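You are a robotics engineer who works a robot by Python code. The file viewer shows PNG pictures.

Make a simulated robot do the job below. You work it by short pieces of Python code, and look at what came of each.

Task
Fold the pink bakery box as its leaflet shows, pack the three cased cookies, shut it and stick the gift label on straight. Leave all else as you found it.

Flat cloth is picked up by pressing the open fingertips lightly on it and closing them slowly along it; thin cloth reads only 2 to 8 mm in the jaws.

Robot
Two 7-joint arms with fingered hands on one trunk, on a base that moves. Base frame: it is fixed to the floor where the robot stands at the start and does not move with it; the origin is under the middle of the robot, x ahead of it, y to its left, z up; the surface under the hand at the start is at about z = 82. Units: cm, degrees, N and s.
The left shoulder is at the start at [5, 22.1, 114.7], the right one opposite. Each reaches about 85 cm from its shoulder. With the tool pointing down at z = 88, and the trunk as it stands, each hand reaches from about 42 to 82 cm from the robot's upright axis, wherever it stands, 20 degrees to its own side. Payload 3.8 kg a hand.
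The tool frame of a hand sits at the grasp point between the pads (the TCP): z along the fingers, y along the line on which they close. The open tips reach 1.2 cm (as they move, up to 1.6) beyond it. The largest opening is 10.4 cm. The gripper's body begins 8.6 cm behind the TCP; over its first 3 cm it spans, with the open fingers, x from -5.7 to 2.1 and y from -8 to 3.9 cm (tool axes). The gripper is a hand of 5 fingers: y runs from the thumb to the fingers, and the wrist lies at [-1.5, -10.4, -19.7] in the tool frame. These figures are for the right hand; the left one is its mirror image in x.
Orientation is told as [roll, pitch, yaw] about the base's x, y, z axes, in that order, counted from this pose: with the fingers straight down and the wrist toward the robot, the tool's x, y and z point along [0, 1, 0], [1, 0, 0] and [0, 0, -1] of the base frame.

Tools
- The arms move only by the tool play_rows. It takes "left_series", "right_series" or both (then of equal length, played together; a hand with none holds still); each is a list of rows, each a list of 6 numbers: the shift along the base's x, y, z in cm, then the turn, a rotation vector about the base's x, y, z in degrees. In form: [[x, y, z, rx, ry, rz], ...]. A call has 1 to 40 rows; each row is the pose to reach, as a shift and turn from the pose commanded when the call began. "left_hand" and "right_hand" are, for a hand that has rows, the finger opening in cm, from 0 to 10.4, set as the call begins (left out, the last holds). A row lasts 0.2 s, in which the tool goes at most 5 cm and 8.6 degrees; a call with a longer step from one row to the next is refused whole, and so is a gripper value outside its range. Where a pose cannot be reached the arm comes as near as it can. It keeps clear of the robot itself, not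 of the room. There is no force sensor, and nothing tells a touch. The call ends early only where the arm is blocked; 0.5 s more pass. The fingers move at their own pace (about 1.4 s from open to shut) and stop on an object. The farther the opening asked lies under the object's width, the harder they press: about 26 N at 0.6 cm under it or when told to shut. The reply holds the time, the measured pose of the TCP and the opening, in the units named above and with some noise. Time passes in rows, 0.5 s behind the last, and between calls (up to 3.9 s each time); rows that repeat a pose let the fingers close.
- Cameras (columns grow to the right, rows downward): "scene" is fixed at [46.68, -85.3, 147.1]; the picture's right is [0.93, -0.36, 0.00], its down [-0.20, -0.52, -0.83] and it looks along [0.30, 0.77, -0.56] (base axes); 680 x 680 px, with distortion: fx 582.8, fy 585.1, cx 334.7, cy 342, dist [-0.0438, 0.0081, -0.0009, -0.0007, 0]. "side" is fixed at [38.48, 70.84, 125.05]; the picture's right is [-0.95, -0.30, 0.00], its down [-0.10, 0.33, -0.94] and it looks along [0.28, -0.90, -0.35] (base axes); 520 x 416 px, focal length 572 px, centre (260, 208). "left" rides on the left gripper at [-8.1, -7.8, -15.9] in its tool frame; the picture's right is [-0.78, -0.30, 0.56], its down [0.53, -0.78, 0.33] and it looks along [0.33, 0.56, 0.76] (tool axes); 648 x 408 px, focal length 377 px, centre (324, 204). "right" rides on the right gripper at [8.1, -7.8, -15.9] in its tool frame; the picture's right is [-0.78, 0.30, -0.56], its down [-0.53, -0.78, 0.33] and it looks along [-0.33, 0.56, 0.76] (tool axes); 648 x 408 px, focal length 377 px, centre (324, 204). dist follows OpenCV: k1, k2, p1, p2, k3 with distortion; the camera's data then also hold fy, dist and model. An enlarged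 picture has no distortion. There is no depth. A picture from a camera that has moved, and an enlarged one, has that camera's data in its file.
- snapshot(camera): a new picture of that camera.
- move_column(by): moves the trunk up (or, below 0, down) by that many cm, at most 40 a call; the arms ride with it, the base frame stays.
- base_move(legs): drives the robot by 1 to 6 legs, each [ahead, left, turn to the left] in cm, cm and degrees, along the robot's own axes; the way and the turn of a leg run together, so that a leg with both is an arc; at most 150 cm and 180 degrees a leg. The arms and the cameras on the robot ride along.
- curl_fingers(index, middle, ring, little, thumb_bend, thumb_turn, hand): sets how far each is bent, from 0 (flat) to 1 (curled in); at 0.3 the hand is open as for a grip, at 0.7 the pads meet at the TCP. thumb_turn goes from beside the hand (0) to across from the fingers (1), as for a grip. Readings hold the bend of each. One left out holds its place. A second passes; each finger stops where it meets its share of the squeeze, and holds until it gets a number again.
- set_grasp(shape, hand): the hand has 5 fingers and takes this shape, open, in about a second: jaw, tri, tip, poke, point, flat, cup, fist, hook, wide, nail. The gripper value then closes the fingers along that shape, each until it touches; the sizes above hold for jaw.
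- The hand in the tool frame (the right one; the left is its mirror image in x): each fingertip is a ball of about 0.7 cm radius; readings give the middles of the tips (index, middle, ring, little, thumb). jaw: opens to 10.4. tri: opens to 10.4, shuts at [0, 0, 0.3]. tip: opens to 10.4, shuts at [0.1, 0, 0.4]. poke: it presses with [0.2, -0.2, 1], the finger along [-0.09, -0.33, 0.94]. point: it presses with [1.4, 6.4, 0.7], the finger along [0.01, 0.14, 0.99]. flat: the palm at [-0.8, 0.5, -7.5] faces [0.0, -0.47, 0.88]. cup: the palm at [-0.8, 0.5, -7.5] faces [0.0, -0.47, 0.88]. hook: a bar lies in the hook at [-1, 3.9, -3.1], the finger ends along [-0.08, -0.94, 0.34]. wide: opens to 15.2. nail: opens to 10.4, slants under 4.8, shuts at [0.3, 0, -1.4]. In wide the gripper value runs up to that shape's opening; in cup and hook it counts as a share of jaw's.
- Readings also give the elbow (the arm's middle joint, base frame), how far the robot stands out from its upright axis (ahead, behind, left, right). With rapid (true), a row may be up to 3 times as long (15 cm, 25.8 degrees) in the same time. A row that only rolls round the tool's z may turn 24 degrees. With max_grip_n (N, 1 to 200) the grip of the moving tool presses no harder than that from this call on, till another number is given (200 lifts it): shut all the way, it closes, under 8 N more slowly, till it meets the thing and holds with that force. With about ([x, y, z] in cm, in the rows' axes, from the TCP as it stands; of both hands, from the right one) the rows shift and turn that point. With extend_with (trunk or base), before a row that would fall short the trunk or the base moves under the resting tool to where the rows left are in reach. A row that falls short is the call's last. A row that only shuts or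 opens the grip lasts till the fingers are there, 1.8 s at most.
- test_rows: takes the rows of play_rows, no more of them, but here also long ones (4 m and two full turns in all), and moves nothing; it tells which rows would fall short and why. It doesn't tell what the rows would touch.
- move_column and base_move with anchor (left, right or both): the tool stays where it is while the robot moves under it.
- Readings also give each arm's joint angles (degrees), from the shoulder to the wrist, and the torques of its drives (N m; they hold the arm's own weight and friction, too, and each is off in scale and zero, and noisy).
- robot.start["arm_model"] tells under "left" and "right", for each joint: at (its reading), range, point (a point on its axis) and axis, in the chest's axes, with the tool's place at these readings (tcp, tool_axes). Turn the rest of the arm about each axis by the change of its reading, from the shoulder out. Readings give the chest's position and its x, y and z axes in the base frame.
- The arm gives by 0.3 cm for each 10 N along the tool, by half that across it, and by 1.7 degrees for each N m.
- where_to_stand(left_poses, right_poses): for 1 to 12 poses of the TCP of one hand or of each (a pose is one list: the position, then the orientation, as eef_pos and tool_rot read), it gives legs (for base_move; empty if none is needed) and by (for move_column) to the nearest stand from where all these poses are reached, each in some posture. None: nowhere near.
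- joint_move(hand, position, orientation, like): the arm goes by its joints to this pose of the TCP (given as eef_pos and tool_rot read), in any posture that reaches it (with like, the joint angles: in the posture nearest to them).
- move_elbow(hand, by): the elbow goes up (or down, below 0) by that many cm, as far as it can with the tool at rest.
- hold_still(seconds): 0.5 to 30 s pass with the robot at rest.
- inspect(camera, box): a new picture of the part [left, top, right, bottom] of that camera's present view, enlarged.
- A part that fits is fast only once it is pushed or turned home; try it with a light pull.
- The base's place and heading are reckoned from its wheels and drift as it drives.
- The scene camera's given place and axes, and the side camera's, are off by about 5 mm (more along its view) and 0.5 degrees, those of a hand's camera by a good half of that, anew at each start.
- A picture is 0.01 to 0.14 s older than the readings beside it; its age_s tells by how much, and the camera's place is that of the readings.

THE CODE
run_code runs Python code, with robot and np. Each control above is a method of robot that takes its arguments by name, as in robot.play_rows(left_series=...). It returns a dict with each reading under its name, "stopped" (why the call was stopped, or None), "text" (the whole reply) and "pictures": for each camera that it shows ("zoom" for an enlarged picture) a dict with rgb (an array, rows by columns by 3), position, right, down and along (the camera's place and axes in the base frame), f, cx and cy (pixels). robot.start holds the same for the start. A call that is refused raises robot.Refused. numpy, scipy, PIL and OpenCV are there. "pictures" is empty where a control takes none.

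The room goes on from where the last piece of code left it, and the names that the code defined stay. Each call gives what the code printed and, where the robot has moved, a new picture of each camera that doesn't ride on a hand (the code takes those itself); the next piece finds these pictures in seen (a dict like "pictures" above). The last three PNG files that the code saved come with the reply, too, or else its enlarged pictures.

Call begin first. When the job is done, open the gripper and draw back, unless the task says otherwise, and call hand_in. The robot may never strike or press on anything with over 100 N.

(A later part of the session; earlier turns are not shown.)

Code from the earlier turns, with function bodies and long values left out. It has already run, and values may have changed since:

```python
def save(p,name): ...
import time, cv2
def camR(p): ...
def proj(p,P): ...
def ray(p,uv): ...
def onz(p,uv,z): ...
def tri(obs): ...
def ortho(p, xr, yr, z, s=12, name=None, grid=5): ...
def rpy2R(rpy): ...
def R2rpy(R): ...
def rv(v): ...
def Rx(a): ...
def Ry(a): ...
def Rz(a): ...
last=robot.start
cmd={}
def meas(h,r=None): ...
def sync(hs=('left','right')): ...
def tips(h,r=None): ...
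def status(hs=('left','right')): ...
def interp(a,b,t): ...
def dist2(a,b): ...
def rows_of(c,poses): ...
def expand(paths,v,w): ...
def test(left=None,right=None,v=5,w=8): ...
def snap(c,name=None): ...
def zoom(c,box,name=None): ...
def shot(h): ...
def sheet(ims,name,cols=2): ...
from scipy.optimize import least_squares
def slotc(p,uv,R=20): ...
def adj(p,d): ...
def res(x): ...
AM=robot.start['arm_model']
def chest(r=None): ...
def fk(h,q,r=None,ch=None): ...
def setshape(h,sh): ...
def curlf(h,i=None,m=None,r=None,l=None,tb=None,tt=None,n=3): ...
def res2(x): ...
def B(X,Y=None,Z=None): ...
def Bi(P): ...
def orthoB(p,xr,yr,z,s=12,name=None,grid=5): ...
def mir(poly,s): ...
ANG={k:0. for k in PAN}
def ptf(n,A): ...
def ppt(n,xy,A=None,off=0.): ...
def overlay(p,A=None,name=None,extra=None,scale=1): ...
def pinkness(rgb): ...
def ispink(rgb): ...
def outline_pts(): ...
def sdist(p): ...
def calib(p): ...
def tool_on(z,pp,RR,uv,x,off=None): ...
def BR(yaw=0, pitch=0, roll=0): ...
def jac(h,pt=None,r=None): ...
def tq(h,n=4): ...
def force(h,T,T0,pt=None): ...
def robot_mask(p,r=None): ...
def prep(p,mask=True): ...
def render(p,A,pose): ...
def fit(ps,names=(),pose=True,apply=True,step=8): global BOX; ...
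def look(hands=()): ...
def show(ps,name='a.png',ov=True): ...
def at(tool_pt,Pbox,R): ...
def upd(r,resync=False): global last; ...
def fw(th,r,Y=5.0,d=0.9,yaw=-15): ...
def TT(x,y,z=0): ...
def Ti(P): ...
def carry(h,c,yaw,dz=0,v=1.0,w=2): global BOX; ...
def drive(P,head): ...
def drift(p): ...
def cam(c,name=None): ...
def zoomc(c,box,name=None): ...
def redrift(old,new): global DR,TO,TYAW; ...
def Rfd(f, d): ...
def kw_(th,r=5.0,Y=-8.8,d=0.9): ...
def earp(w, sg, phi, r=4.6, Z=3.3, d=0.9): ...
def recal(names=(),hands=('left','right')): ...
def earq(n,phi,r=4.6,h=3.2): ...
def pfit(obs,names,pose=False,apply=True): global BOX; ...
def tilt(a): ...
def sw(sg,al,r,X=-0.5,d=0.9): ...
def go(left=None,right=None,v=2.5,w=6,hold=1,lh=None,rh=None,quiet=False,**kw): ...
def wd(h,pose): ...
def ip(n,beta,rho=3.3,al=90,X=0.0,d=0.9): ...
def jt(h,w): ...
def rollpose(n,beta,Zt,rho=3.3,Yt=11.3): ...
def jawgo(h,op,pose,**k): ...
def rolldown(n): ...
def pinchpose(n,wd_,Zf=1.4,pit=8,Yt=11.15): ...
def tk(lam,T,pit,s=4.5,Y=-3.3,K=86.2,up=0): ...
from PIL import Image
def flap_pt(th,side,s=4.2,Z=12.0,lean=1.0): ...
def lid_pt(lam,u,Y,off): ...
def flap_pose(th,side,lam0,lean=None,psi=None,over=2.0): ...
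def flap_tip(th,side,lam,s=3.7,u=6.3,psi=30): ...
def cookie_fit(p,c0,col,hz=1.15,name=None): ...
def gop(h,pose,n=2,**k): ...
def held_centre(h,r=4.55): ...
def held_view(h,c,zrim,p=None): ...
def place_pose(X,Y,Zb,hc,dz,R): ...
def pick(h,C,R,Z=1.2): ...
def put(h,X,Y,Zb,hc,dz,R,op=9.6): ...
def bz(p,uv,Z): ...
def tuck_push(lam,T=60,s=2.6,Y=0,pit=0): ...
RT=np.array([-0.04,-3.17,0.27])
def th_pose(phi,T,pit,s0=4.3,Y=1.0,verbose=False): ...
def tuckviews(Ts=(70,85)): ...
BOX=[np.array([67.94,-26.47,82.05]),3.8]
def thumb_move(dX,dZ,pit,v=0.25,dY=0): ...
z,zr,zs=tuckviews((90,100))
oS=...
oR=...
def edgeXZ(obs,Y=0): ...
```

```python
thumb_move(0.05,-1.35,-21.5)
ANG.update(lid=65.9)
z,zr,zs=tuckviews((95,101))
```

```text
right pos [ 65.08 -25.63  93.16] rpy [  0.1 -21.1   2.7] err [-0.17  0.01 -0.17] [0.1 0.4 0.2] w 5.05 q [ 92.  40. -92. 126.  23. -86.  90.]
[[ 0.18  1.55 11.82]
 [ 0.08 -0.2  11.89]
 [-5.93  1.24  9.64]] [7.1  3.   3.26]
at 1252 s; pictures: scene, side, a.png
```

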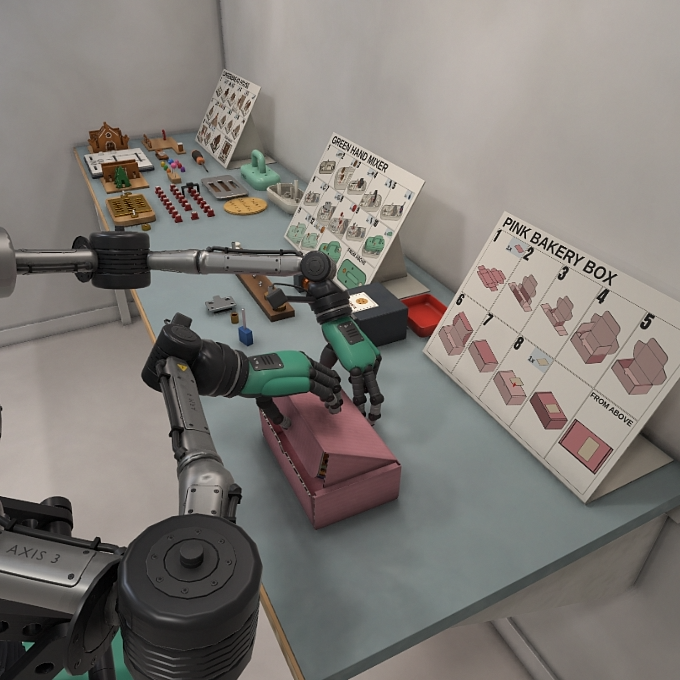

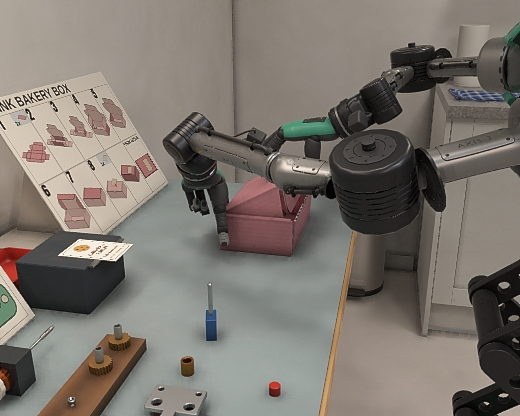

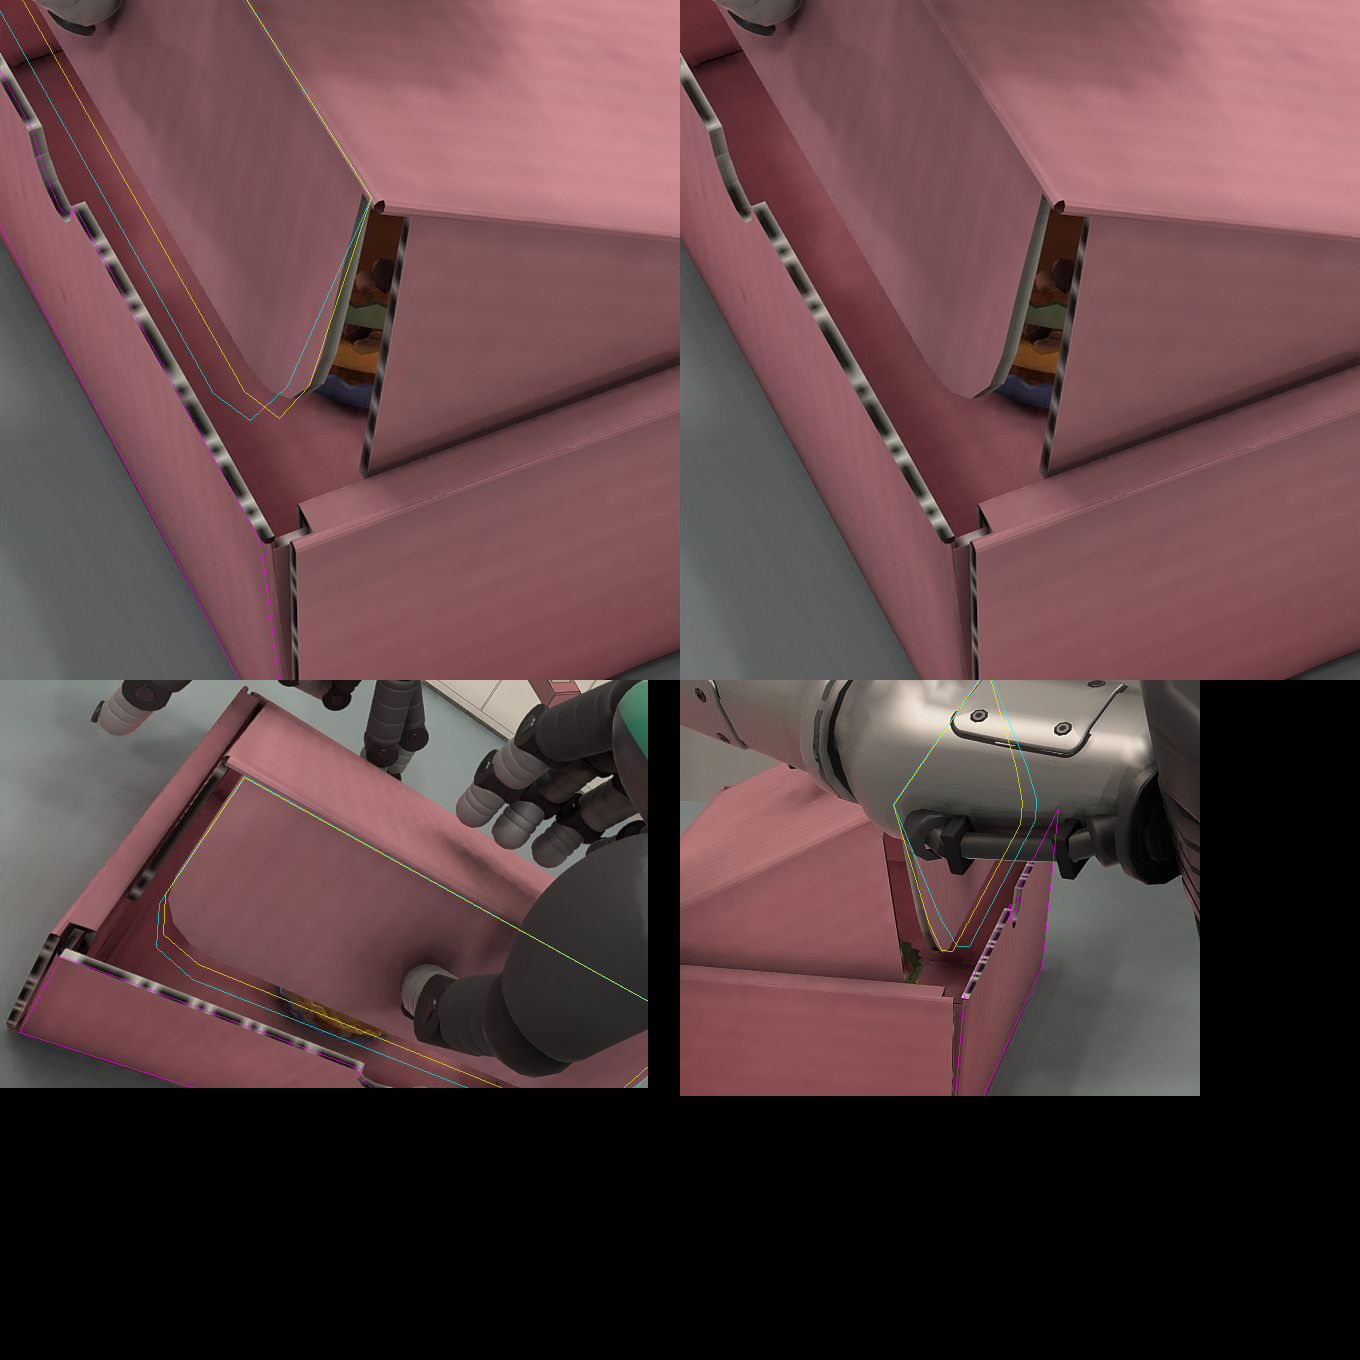

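```python
thumb_move(-0.6,-1.35,-19)
ANG.update(lid=72.5)
z,zr,zs=tuckviews((92,99))
```

```text
right pos [ 64.69 -25.72  91.88] rpy [ -0.2 -19.4   2.7] err [-0.02 -0.03  0.03] [-0.2 -0.4  0.1] w 5.09 q [ 90.  40. -93. 126.  23. -86.  90.]
[[-0.19  1.49 10.44]
 [-0.13 -0.2  10.51]
 [-6.46  1.19  8.45]] [7.07 3.02 3.23]
at 1257 s; pictures: scene, side, a.png
```

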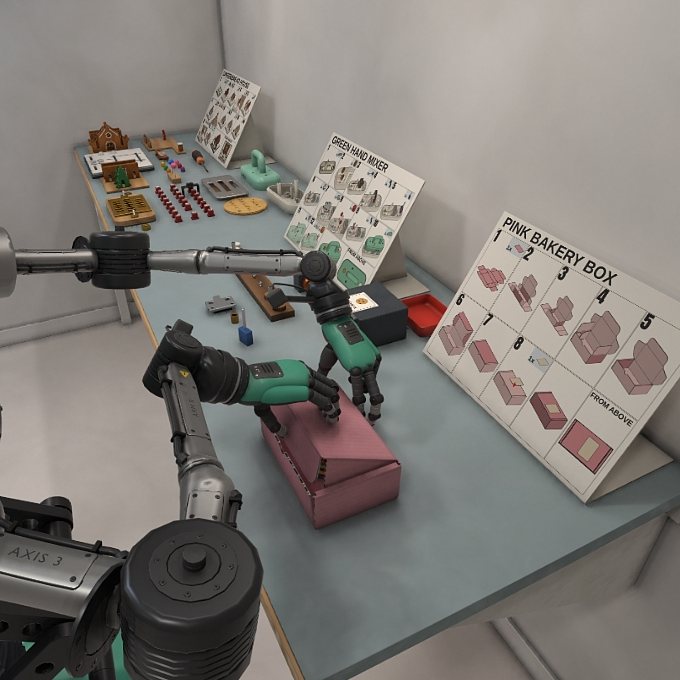

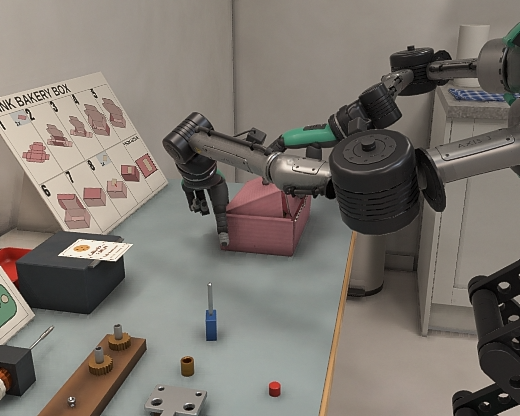

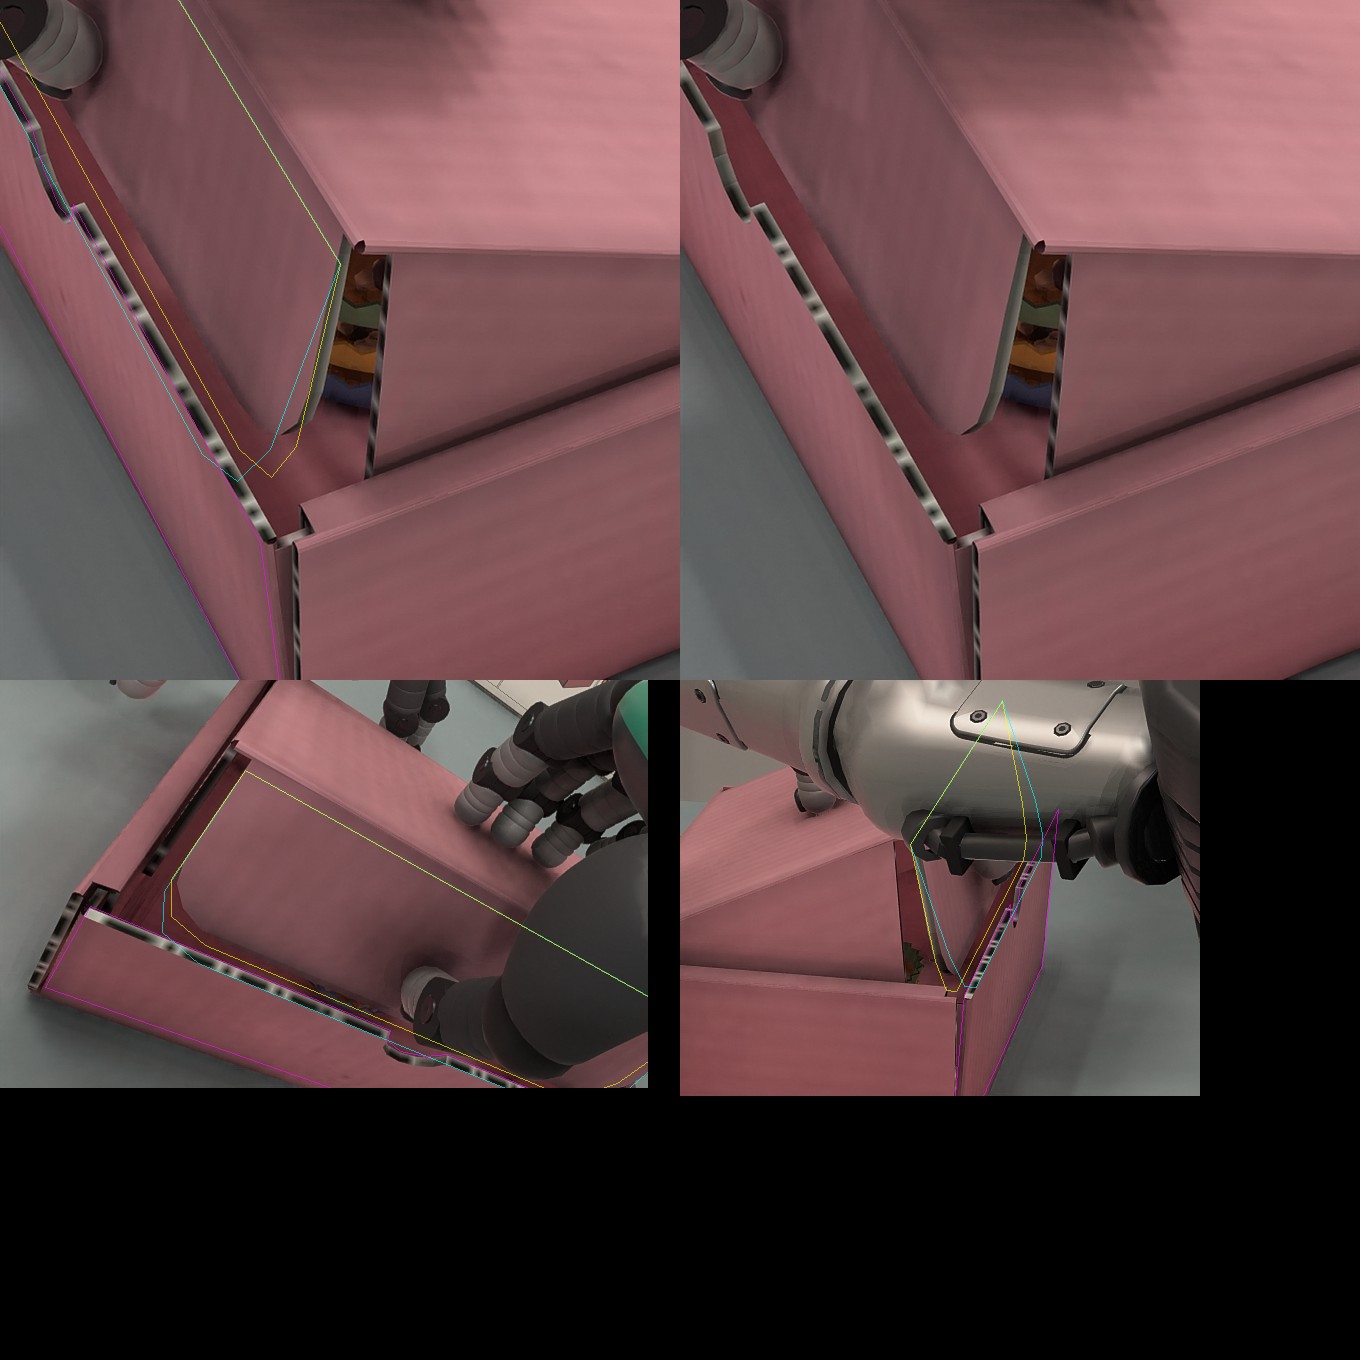

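```python
thumb_move(-0.25,-0.25,-8)
ANG.update(lid=78)
z,zr,zs=tuckviews((88,95))
```

```text
right pos [ 64.4  -25.57  90.98] rpy [ 0.1 -8.3  2.3] err [-0.25  0.13 -0.05] [ 0.1 -0.3 -0.2] w 4.91 q [ 91.  39. -89. 120.  37. -84.  85.]
[[-0.41  1.64  8.93]
 [-0.47 -0.07  8.93]
 [-6.82  1.35  8.16]] [6.98 2.89 3.15]
at 1262 s; pictures: scene, side, a.png
```

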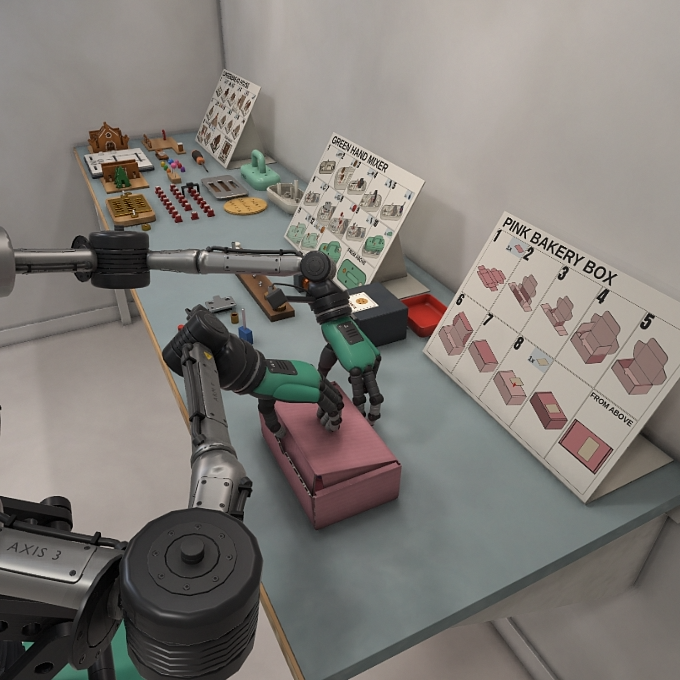

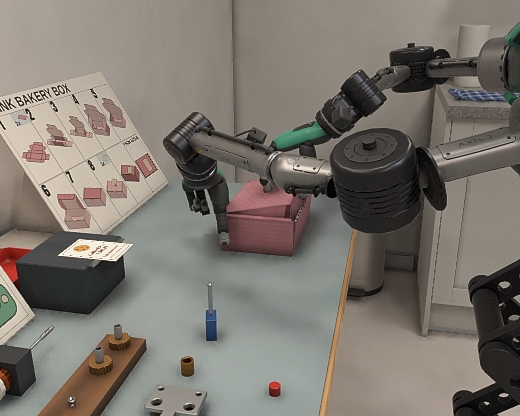

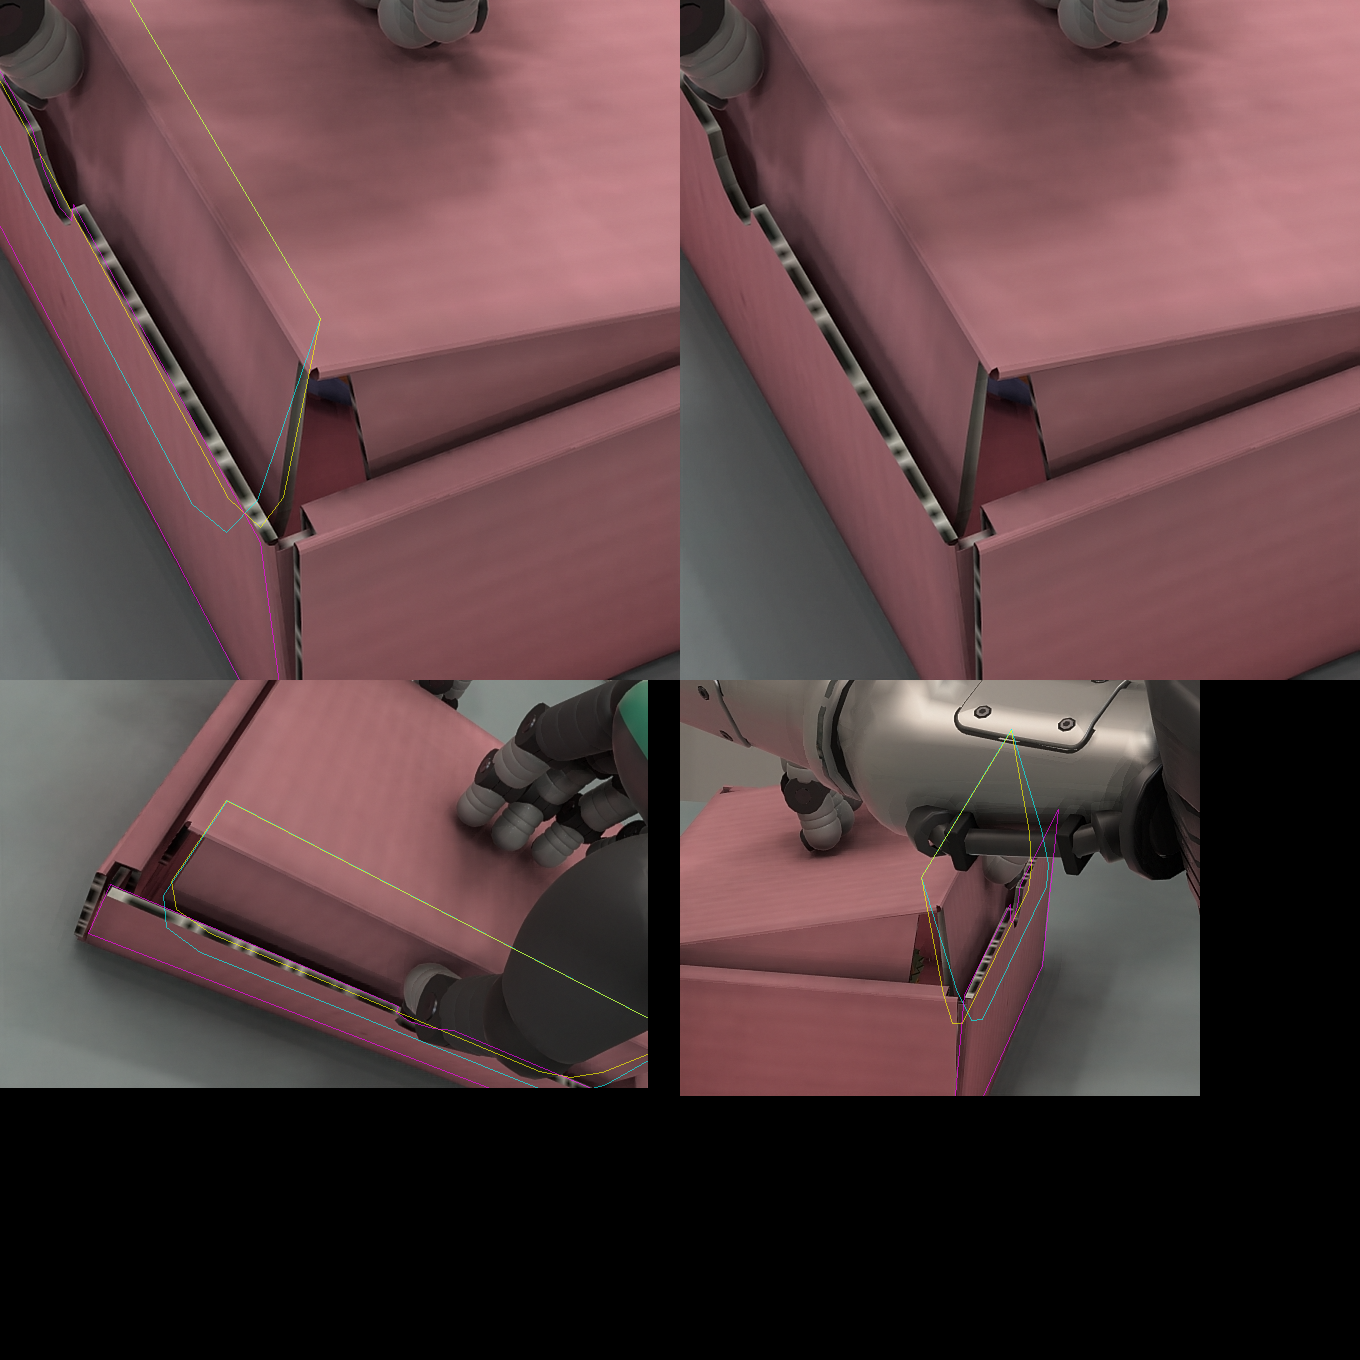

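```python
curlf('right',tb=0.0,n=2)
print(Bi(np.array(tips('right'))).round(2))
T0=tq('right',2)
p=cmd['right']
go(right=(p[0]+[-0.15,0,-1.3],p[1]),v=0.2,hold=2)
print(Bi(np.array(tips('right'))).round(2)[[0,1,4]],force('right',tq('right',2),T0).round(1))
ANG.update(lid=93.9,T=86)
z,zr,zs=tuckviews((86,))
```

```text
right [0.51, 0.51, 0.51, 0.51, 0.0, 1.0] [[0.58, 3.15, 0.46], [-1.07, 3.22, 0.31], [-2.79, 3.13, 0.06], [-4.25, 3.5, -1.23], [-0.62, -7.71, -0.69]]
[[ -0.06   1.42   8.84]
 [ -0.09  -0.23   8.99]
 [ -0.3   -1.94   9.22]
 [ -0.19  -3.41  10.54]
 [-11.02   0.76   8.44]]
right pos [ 64.56 -25.82  89.64] rpy [ 0.3 -8.2  2.3] err [ 0.06 -0.12 -0.09] [ 0.3 -0.2 -0.2] w 9.53 q [ 89.  38. -90. 120.  35. -84.  86.]
[[ -0.27   1.38   7.59]
 [ -0.3   -0.27   7.74]
 [-11.23   0.72   7.17]] [-0.5 -0.1  3.5]
at 1271 s; pictures: scene, side, a.png
```

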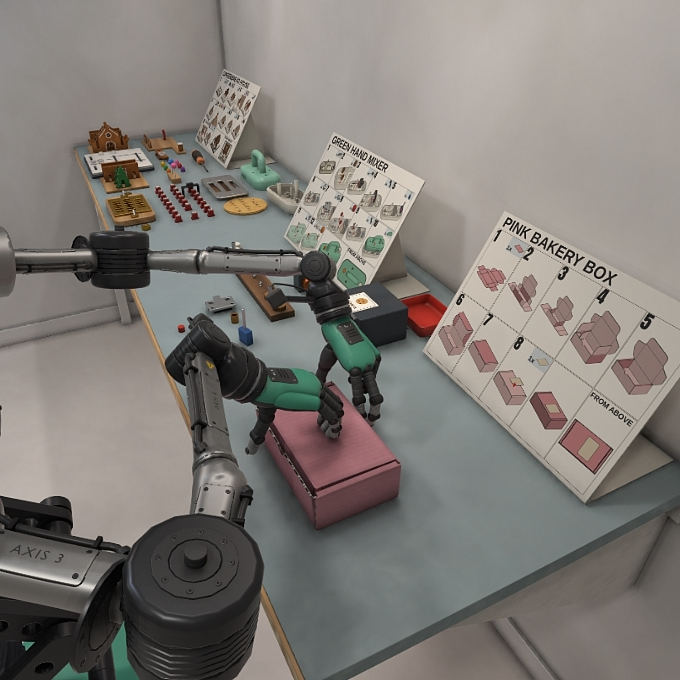

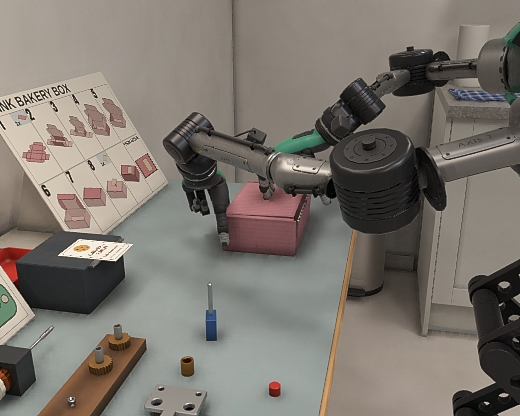

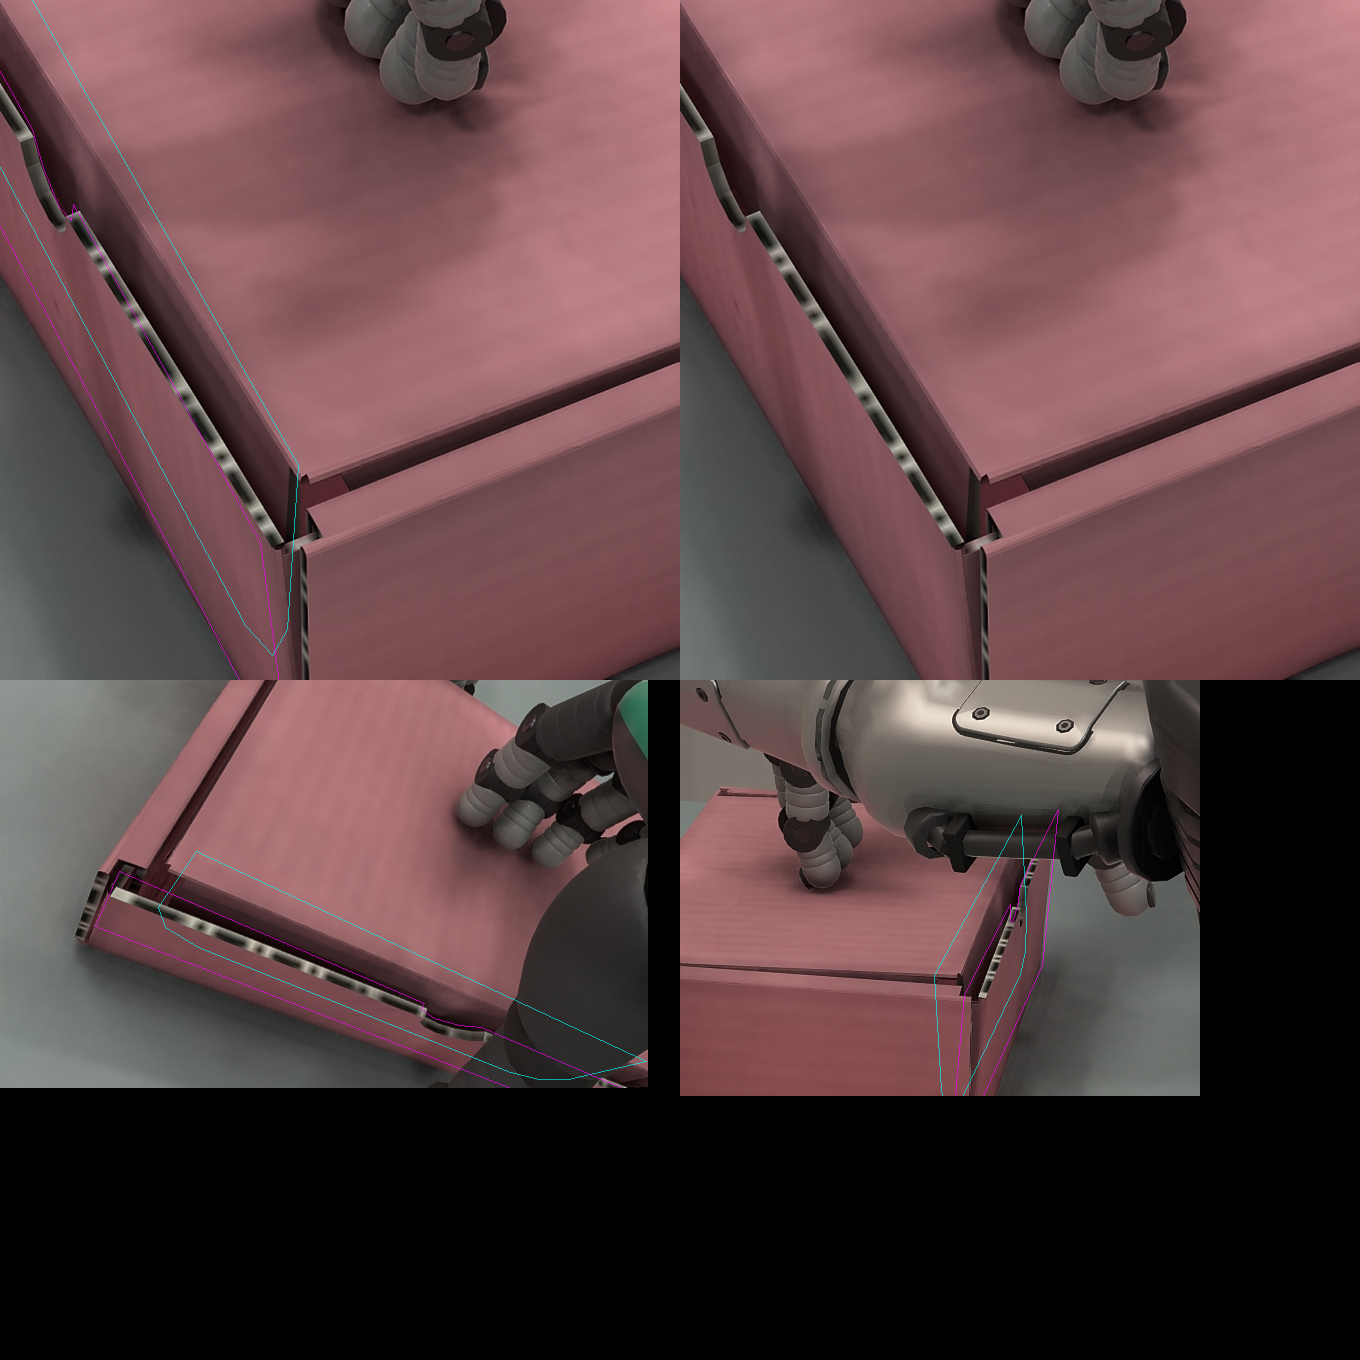

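```python
for k in range(2):
    p=cmd['right']
    go(right=(p[0]+[0,0,-0.22],p[1]),v=0.1,hold=2,quiet=True)
    print(Bi(np.array(tips('right'))).round(2)[[0,1]],force('right',tq('right',2),T0).round(1))
za=zoomc('scene',[290,440,410,560]); zb=zoomc('side',[210,175,320,263])
p=cmd['right']
go(right=[(p[0]+[0,0,1.2],p[1]),(p[0]+[0,0,6],p[1])],v=0.4,hold=3)
upd(robot.hold_still(seconds=2))
zc=zoomc('scene',[290,440,410,560]); zd=zoomc('side',[210,175,320,263])
sheet([za,zc,zb,zd],'a.png')
```

```text
[[-0.28  1.44  7.44]
 [-0.31 -0.21  7.59]] [-0.4 -0.2  3.2]
[[-0.23  1.47  7.36]
 [-0.27 -0.18  7.51]] [-0.9 -0.2  3.9]
right pos [ 64.49 -25.83  95.14] rpy [ 0.3 -8.1  2.3] err [-0.01 -0.13 -0.15] [ 0.3 -0.1 -0.2] w 9.53 q [ 94.  39. -85. 121.  43. -87.  83.]
at 1284 s; pictures: scene, side, a.png
```

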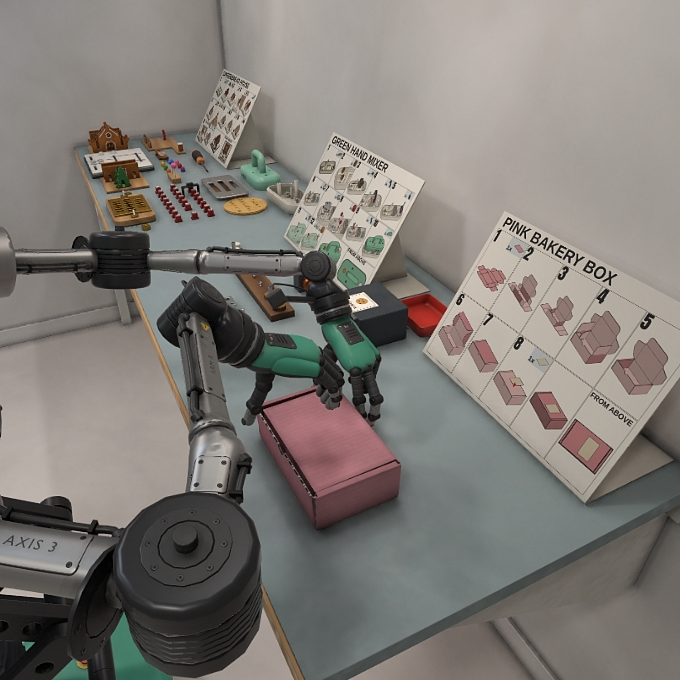

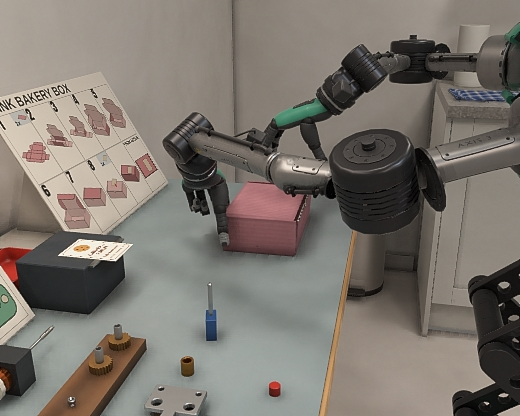

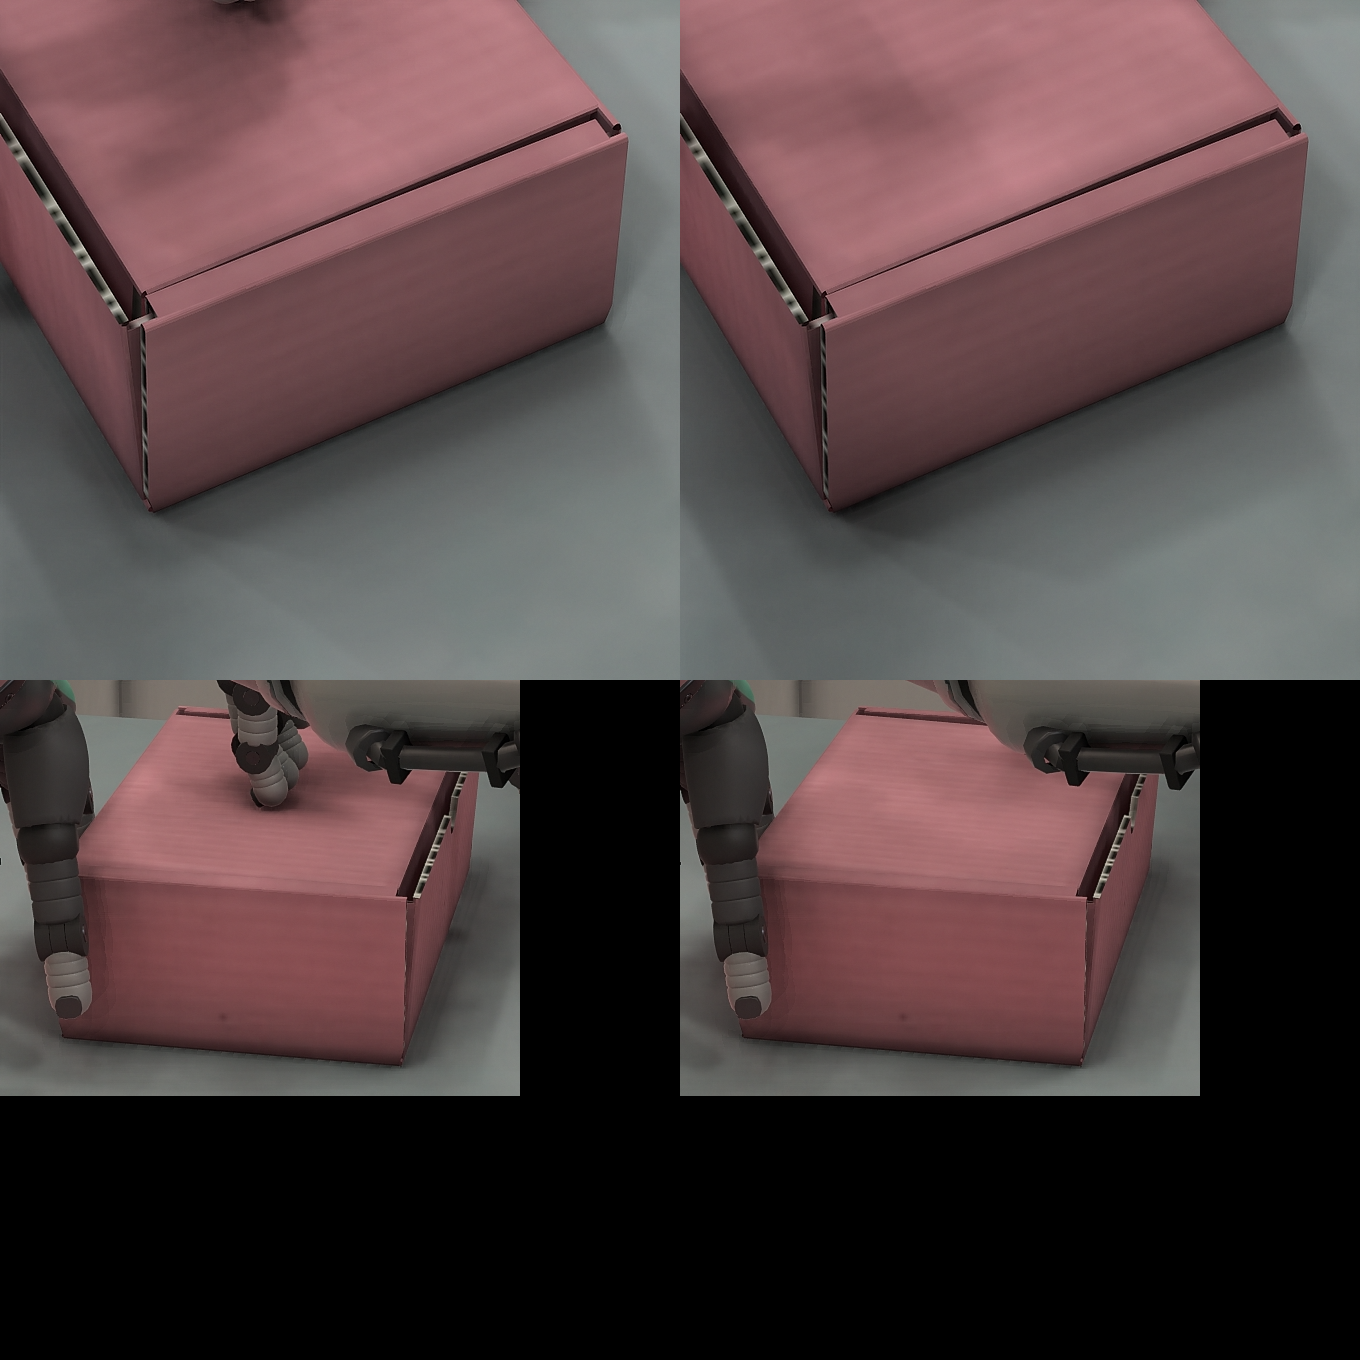

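```python
p=cmd['left']
go(left=[(p[0]+[1.5,0.3,0],p[1]),(p[0]+[1.5,1,10],p[1]),(B(-2,17,18),BR(-45,0))],right=[(B(-8,-15,19),BR(25,0))],v=1.5,w=5)
z1=zoomc('scene',[545,400,625,480]); z2=zoomc('scene',[485,345,585,445]); z3=zoomc('scene',[315,270,415,370]); z4=zoomc('side',[10,205,150,317])
sheet([z1,z2,z3,z4],'a.png')
```

```text
left pos [ 64.4   -9.77 100.08] rpy [  0.   -0.3 -39.9] err [-0.19 -0.06  0.03] [-0.2 -0.2 -0. ] w 9.7 q [ 90.  54. -68. 112.  82. -69.  14.]
right pos [ 61.56 -42.11 100.95] rpy [-0.2  0.  30.1] err [ 0.07  0.01 -0.1 ] [-0.2 -0.1 -0. ] w 9.53 q [ 96.  76. -73. 125.  83. -68.  25.]
at 1292 s; pictures: scene, side, a.png
```

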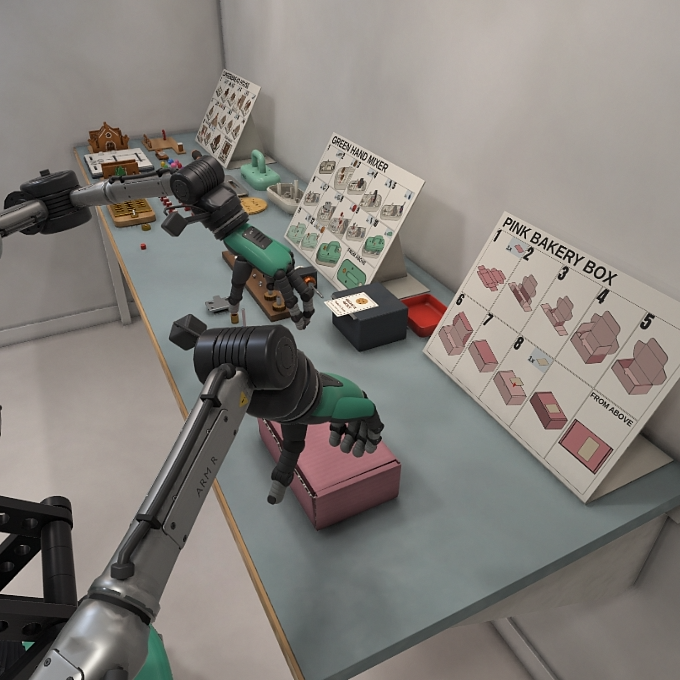

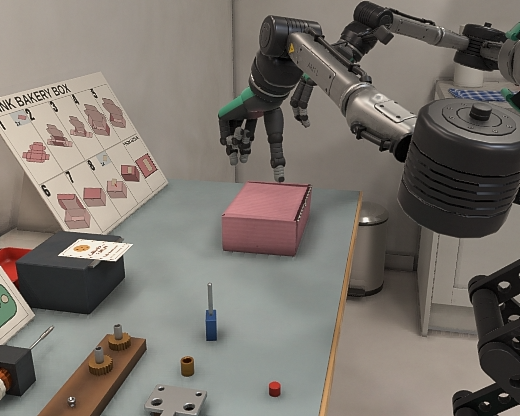

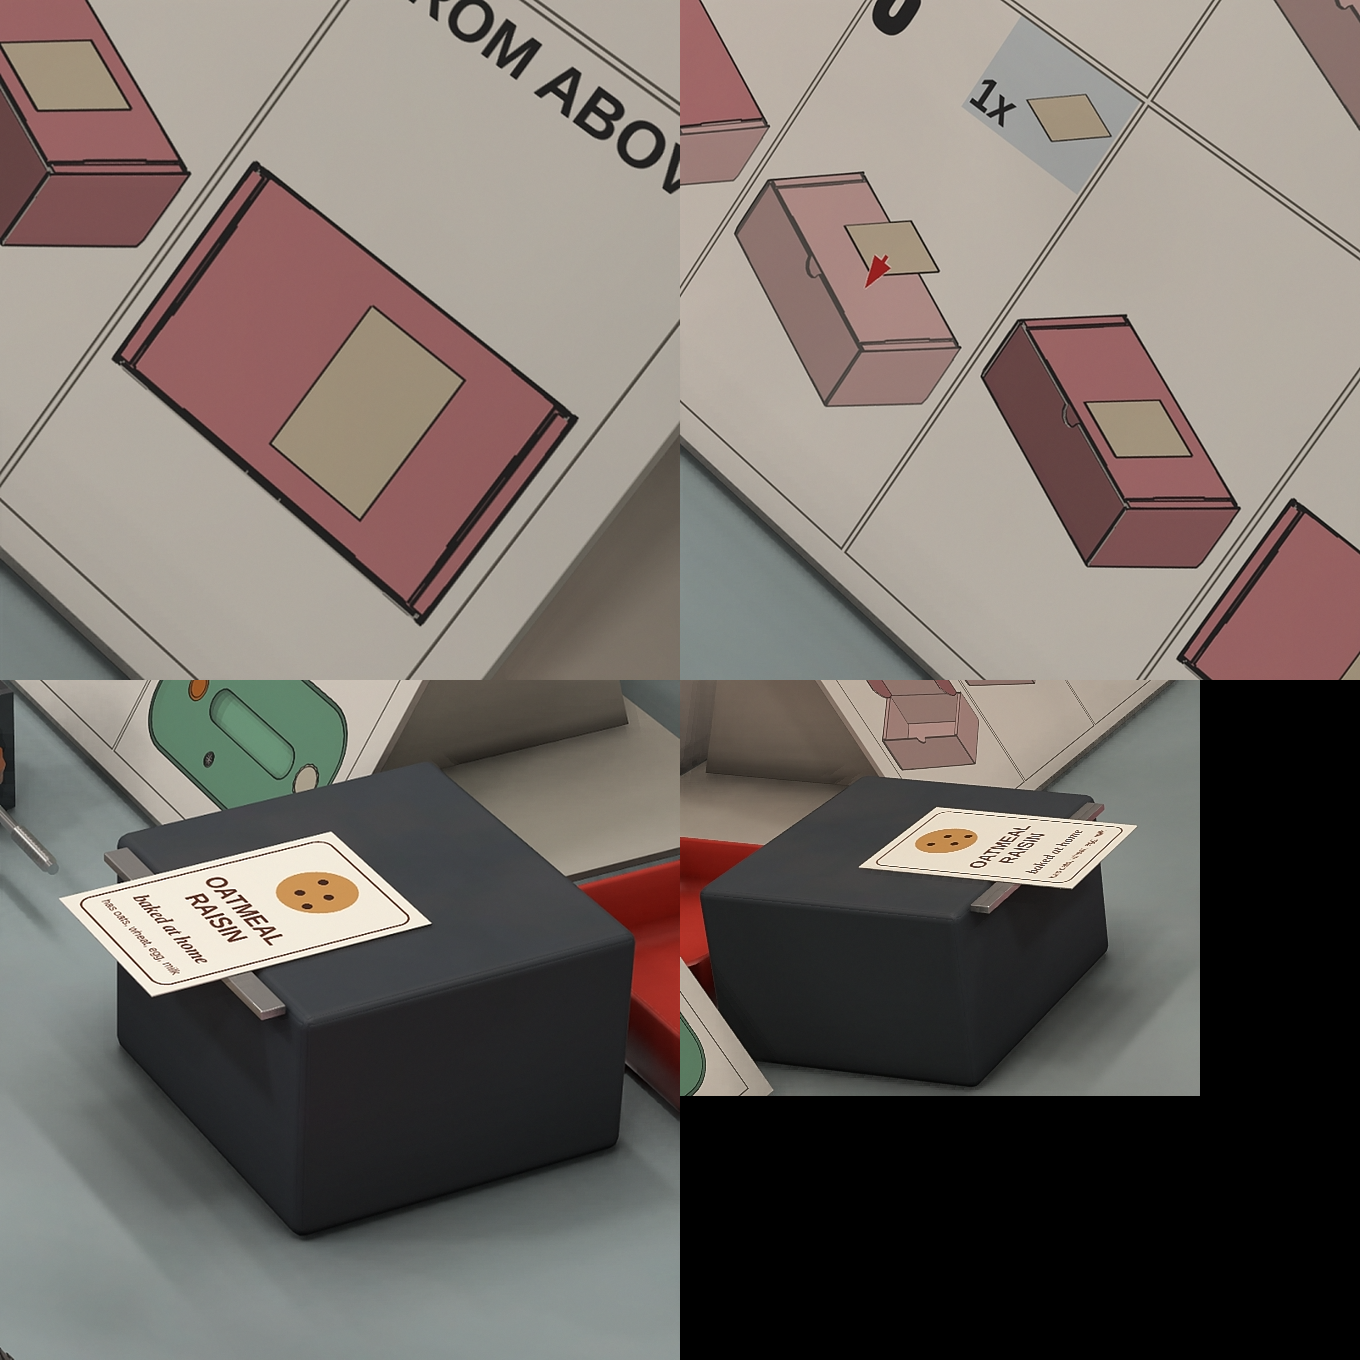

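```python
src=np.float32([[256,162],[578,417],[422,625],[113,357]]); dst=np.float32([[6.55,10.45],[6.55,-10.45],[-6.55,-10.45],[-6.55,10.45]])
Hm=cv2.getPerspectiveTransform(src,dst)
q=cv2.perspectiveTransform(np.float32([[[373,306],[466,380],[360,520],[270,443],[247,471],[280,498]]]),Hm)[0]; print(q.round(2),q[:4].mean(0))
M=np.array([[0,-30,340],[-30,0,230],[0,0,1.]])@Hm
Image.fromarray(cv2.warpPerspective(z1['rgb'],M,(680,460))).save('b.png')
# label corners: front-left, front-right, back-right, back-left
s_uv=[(58,217),(152,316),(432,243),(332,151)]; d_uv=[(393,208),(457,146),(256,127),(179,187)]
LC=[]
for a,b in zip(s_uv,d_uv):
    X,e=tri([(z3,np.array(a,float)),(z4,np.array(b,float))]); LC.append(X); print(X.round(2),np.round(e,1))
LC=np.array(LC); print([np.linalg.norm(LC[i]-LC[i-1]).round(2) for i in range(4)], np.degrees(np.arctan2(*(LC[3]-LC[0]+LC[2]-LC[1])[[1,0]])))
for a,b in (((104,172),(290,226)),((264,334),(423,124)),((302,556),(428,266)),((118,362),(297,405))):
    X,e=tri([(z3,np.array(a,float)),(z4,np.array(b,float))]); print(X.round(2),np.round(e,1))
```

```text
[[ 4.45  0.92]
 [ 4.48 -5.05]
 [-4.55 -4.99]
 [-4.54  0.99]
 [-6.46  1.08]
 [-6.4  -1.11]] [-0.04  -2.033]
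[79.55  8.19 89.68] [0.8 0.6]
[80.3   2.22 89.63] [0.1 0.1]
[89.23  3.21 89.66] [0.1 0. ]
[88.55  9.16 89.66] [0.7 0.5]
[np.float64(9.05), np.float64(6.02), np.float64(8.99), np.float64(5.99)] 6.286812812676416
[82.09 10.82 89.55] [8.7 7.1]
[82.97  0.45 89.51] [0.3 0.3]
[83.95 -0.4  82.3 ] [0.1 0.1]
[82.55 11.33 82.25] [0.8 0.7]
at 1292 s; pictures: b.png
```

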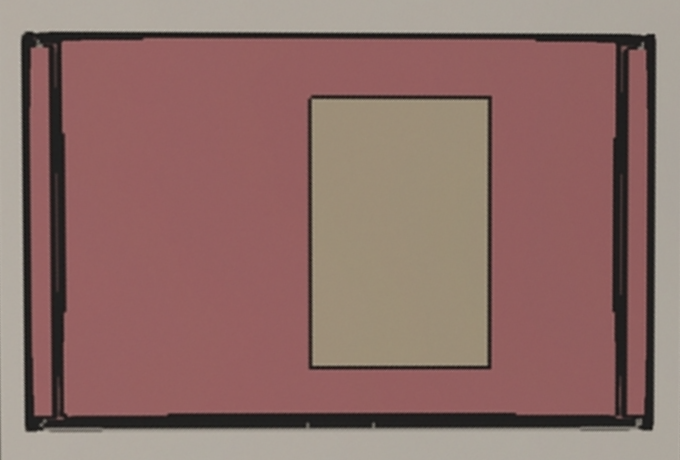

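```python
am=robot.start['arm_model']['left']
print({k:(v if k!='joints' else None) for k,v in am.items()} if isinstance(am,dict) else am)
from scipy.spatial.transform import Rotation as Rot
RUP=np.array([[0,-1,0],[0,0,-1],[1,0,0.]]).T
def Rup(yaw,alpha=0): return Rz(yaw)@Rot.from_rotvec([0,np.radians(alpha),0]).as_matrix()@RUP
print(Rup(0,25).round(2))
print(last["left joints allow a turn about the tool's z of"],last['left_joint angles'],last["right joints allow a turn about the tool's z of"])
```

```text
{'at': [52.24, 21.57, -13.63, 106.87, 23.73, -107.53, 19.37], 'range': [[-66.0, 170.0], [-23.0, 147.0], [-147.0, 147.0], [2.0, 144.0], [-164.0, 164.0], [-115.0, 115.0], [-172.0, 172.0]], 'point': [[3.96, 15.21, 0.02], [3.96, 22.11, 0.02], [10.41, 25.33, -4.97], [27.4, 32.2, -14.49], [34.48, 29.73, -6.56], [43.87, 22.68, 12.39], [47.77, 22.68, 8.51]], 'axis': [[0.0, -1.0, 0.0], [0.6121, 0.0, 0.7908], [-0.7354, -0.3676, 0.5693], [0.1383, -0.9038, -0.4049], [-0.4214, 0.3163, -0.8499], [-0.2341, -0.9434, -0.235], [-0.7085, 0.0, 0.7057]], 'slides': [False, False, False, False, False, False, False], 'tcp': [57.0, 21.18, -5.66], 'tool_axes': [[0.0, 1.0, 0.0], [0.99, 0.0, 0.1411], [0.1411, 0.0, -0.99]]}
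[[ 0.   -0.42  0.91]
 [-1.    0.    0.  ]
 [ 0.   -0.91 -0.42]]
[160.0, -180.0] [89.6, 54.4, -68.2, 111.5, 81.6, -68.8, 13.6] [160.0, -190.0]
at 1292 s; pictures: none, as the robot has not moved
```

```python
def ik(h,pose,q0,w0=0.002):
    lo,hi=np.array(AM[h]['range']).T
    def f(q):
        p,R,_,_=fk(h,q)
        return np.r_[p-pose[0],Rot.from_matrix(R@pose[1].T).as_rotvec()*30,(q-q0)*w0]
    s=least_squares(f,np.clip(q0,lo+4,hi-4),bounds=(lo+3,hi-3),max_nfev=60)
    return s.x,np.linalg.norm(s.fun[:6])
rng=np.random.default_rng(0)
PL=(LC[0]+LC[1])/2+0.9*np.array([np.cos(.11),np.sin(.11),0])
poseL=(PL,Rup(6.3)); poseB=(B(-2.5,-2,10.3),Rup(BOX[1],25))
for h in ('left','right'):
    lo,hi=np.array(AM[h]['range']).T; sols=[]
    for k in range(25):
        q0=np.r_[last[h+'_joint angles'][:4]+rng.normal(0,15,4),rng.uniform(lo[4:],hi[4:])]
        q,e=ik(h,poseL,q0)
        if e<0.3:
            q2,e2=ik(h,poseB,q)
            sols.append((q,q2,e2))
    print(h,len(sols))
    for q,q2,e2 in sorted(sols,key=lambda s:s[0][4])[::2]: print(q.round(0),'elb',fk(h,q)[2][3].round(0),'|',q2.round(0),round(e2,2),'elb',fk(h,q2)[2][3].round(0))
```

```text
left 19
[  48.   43.  -45.   97. -161.   59.   48.] elb [33. 18. 97.] | [  66.    1.  -64.   96. -153.  108.   71.] 0.0 elb [43. -2. 98.]
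[  69.   52.  -72.   97. -155.   54.   64.] elb [ 35.  21. 104.] | [  78.    5.  -75.   96. -139.  101.   81.] 0.0 elb [ 45.   0. 103.]
[  77.   53.  -83.   97. -154.   52.   70.] elb [ 35.  21. 106.] | [  84.    7.  -81.   96. -132.   97.   85.] 0.0 elb [ 46.   1. 106.]
[  80.   53.  -87.   97. -154.   51.   72.] elb [ 36.  21. 107.] | [  87.    7.  -84.   96. -130.   95.   87.] 0.0 elb [ 47.   1. 107.]
[ 100.   51. -113.   97. -151.   46.   85.] elb [ 37.  21. 113.] | [ 103.    7.  -99.   96. -115.   83.   95.] 0.0 elb [ 47.   1. 115.]
[ 32. -13.  12.  97.  -9. -64. 169.] elb [32. -7. 88.] | [  16.  -20.  -24.  121.  -20. -100.  169.] 16.45 elb [ 24. -12.  87.]
[  73.   52.  -79.   97.   25.  -53. -112.] elb [ 35.  21. 105.] | [ 82.   6. -79.  96.  45. -99. -96.] 0.0 elb [ 46.   0. 105.]
[  75.   53.  -81.   97.   26.  -52. -111.] elb [ 35.  21. 106.] | [ 83.   6. -80.  96.  47. -98. -95.] 0.0 elb [ 46.   1. 106.]
[  77.   53.  -83.   97.   26.  -52. -110.] elb [ 35.  21. 106.] | [ 84.   7. -81.  96.  48. -97. -95.] 0.0 elb [ 46.   1. 106.]
[ 107.   48. -122.   97.   29.  -43.  -89.] elb [ 38.  20. 115.] | [ 108.    6. -103.   96.   69.  -79.  -83.] 0.0 elb [ 47.   0. 117.]
right 0
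at 1292 s; pictures: none, as the robot has not moved
```

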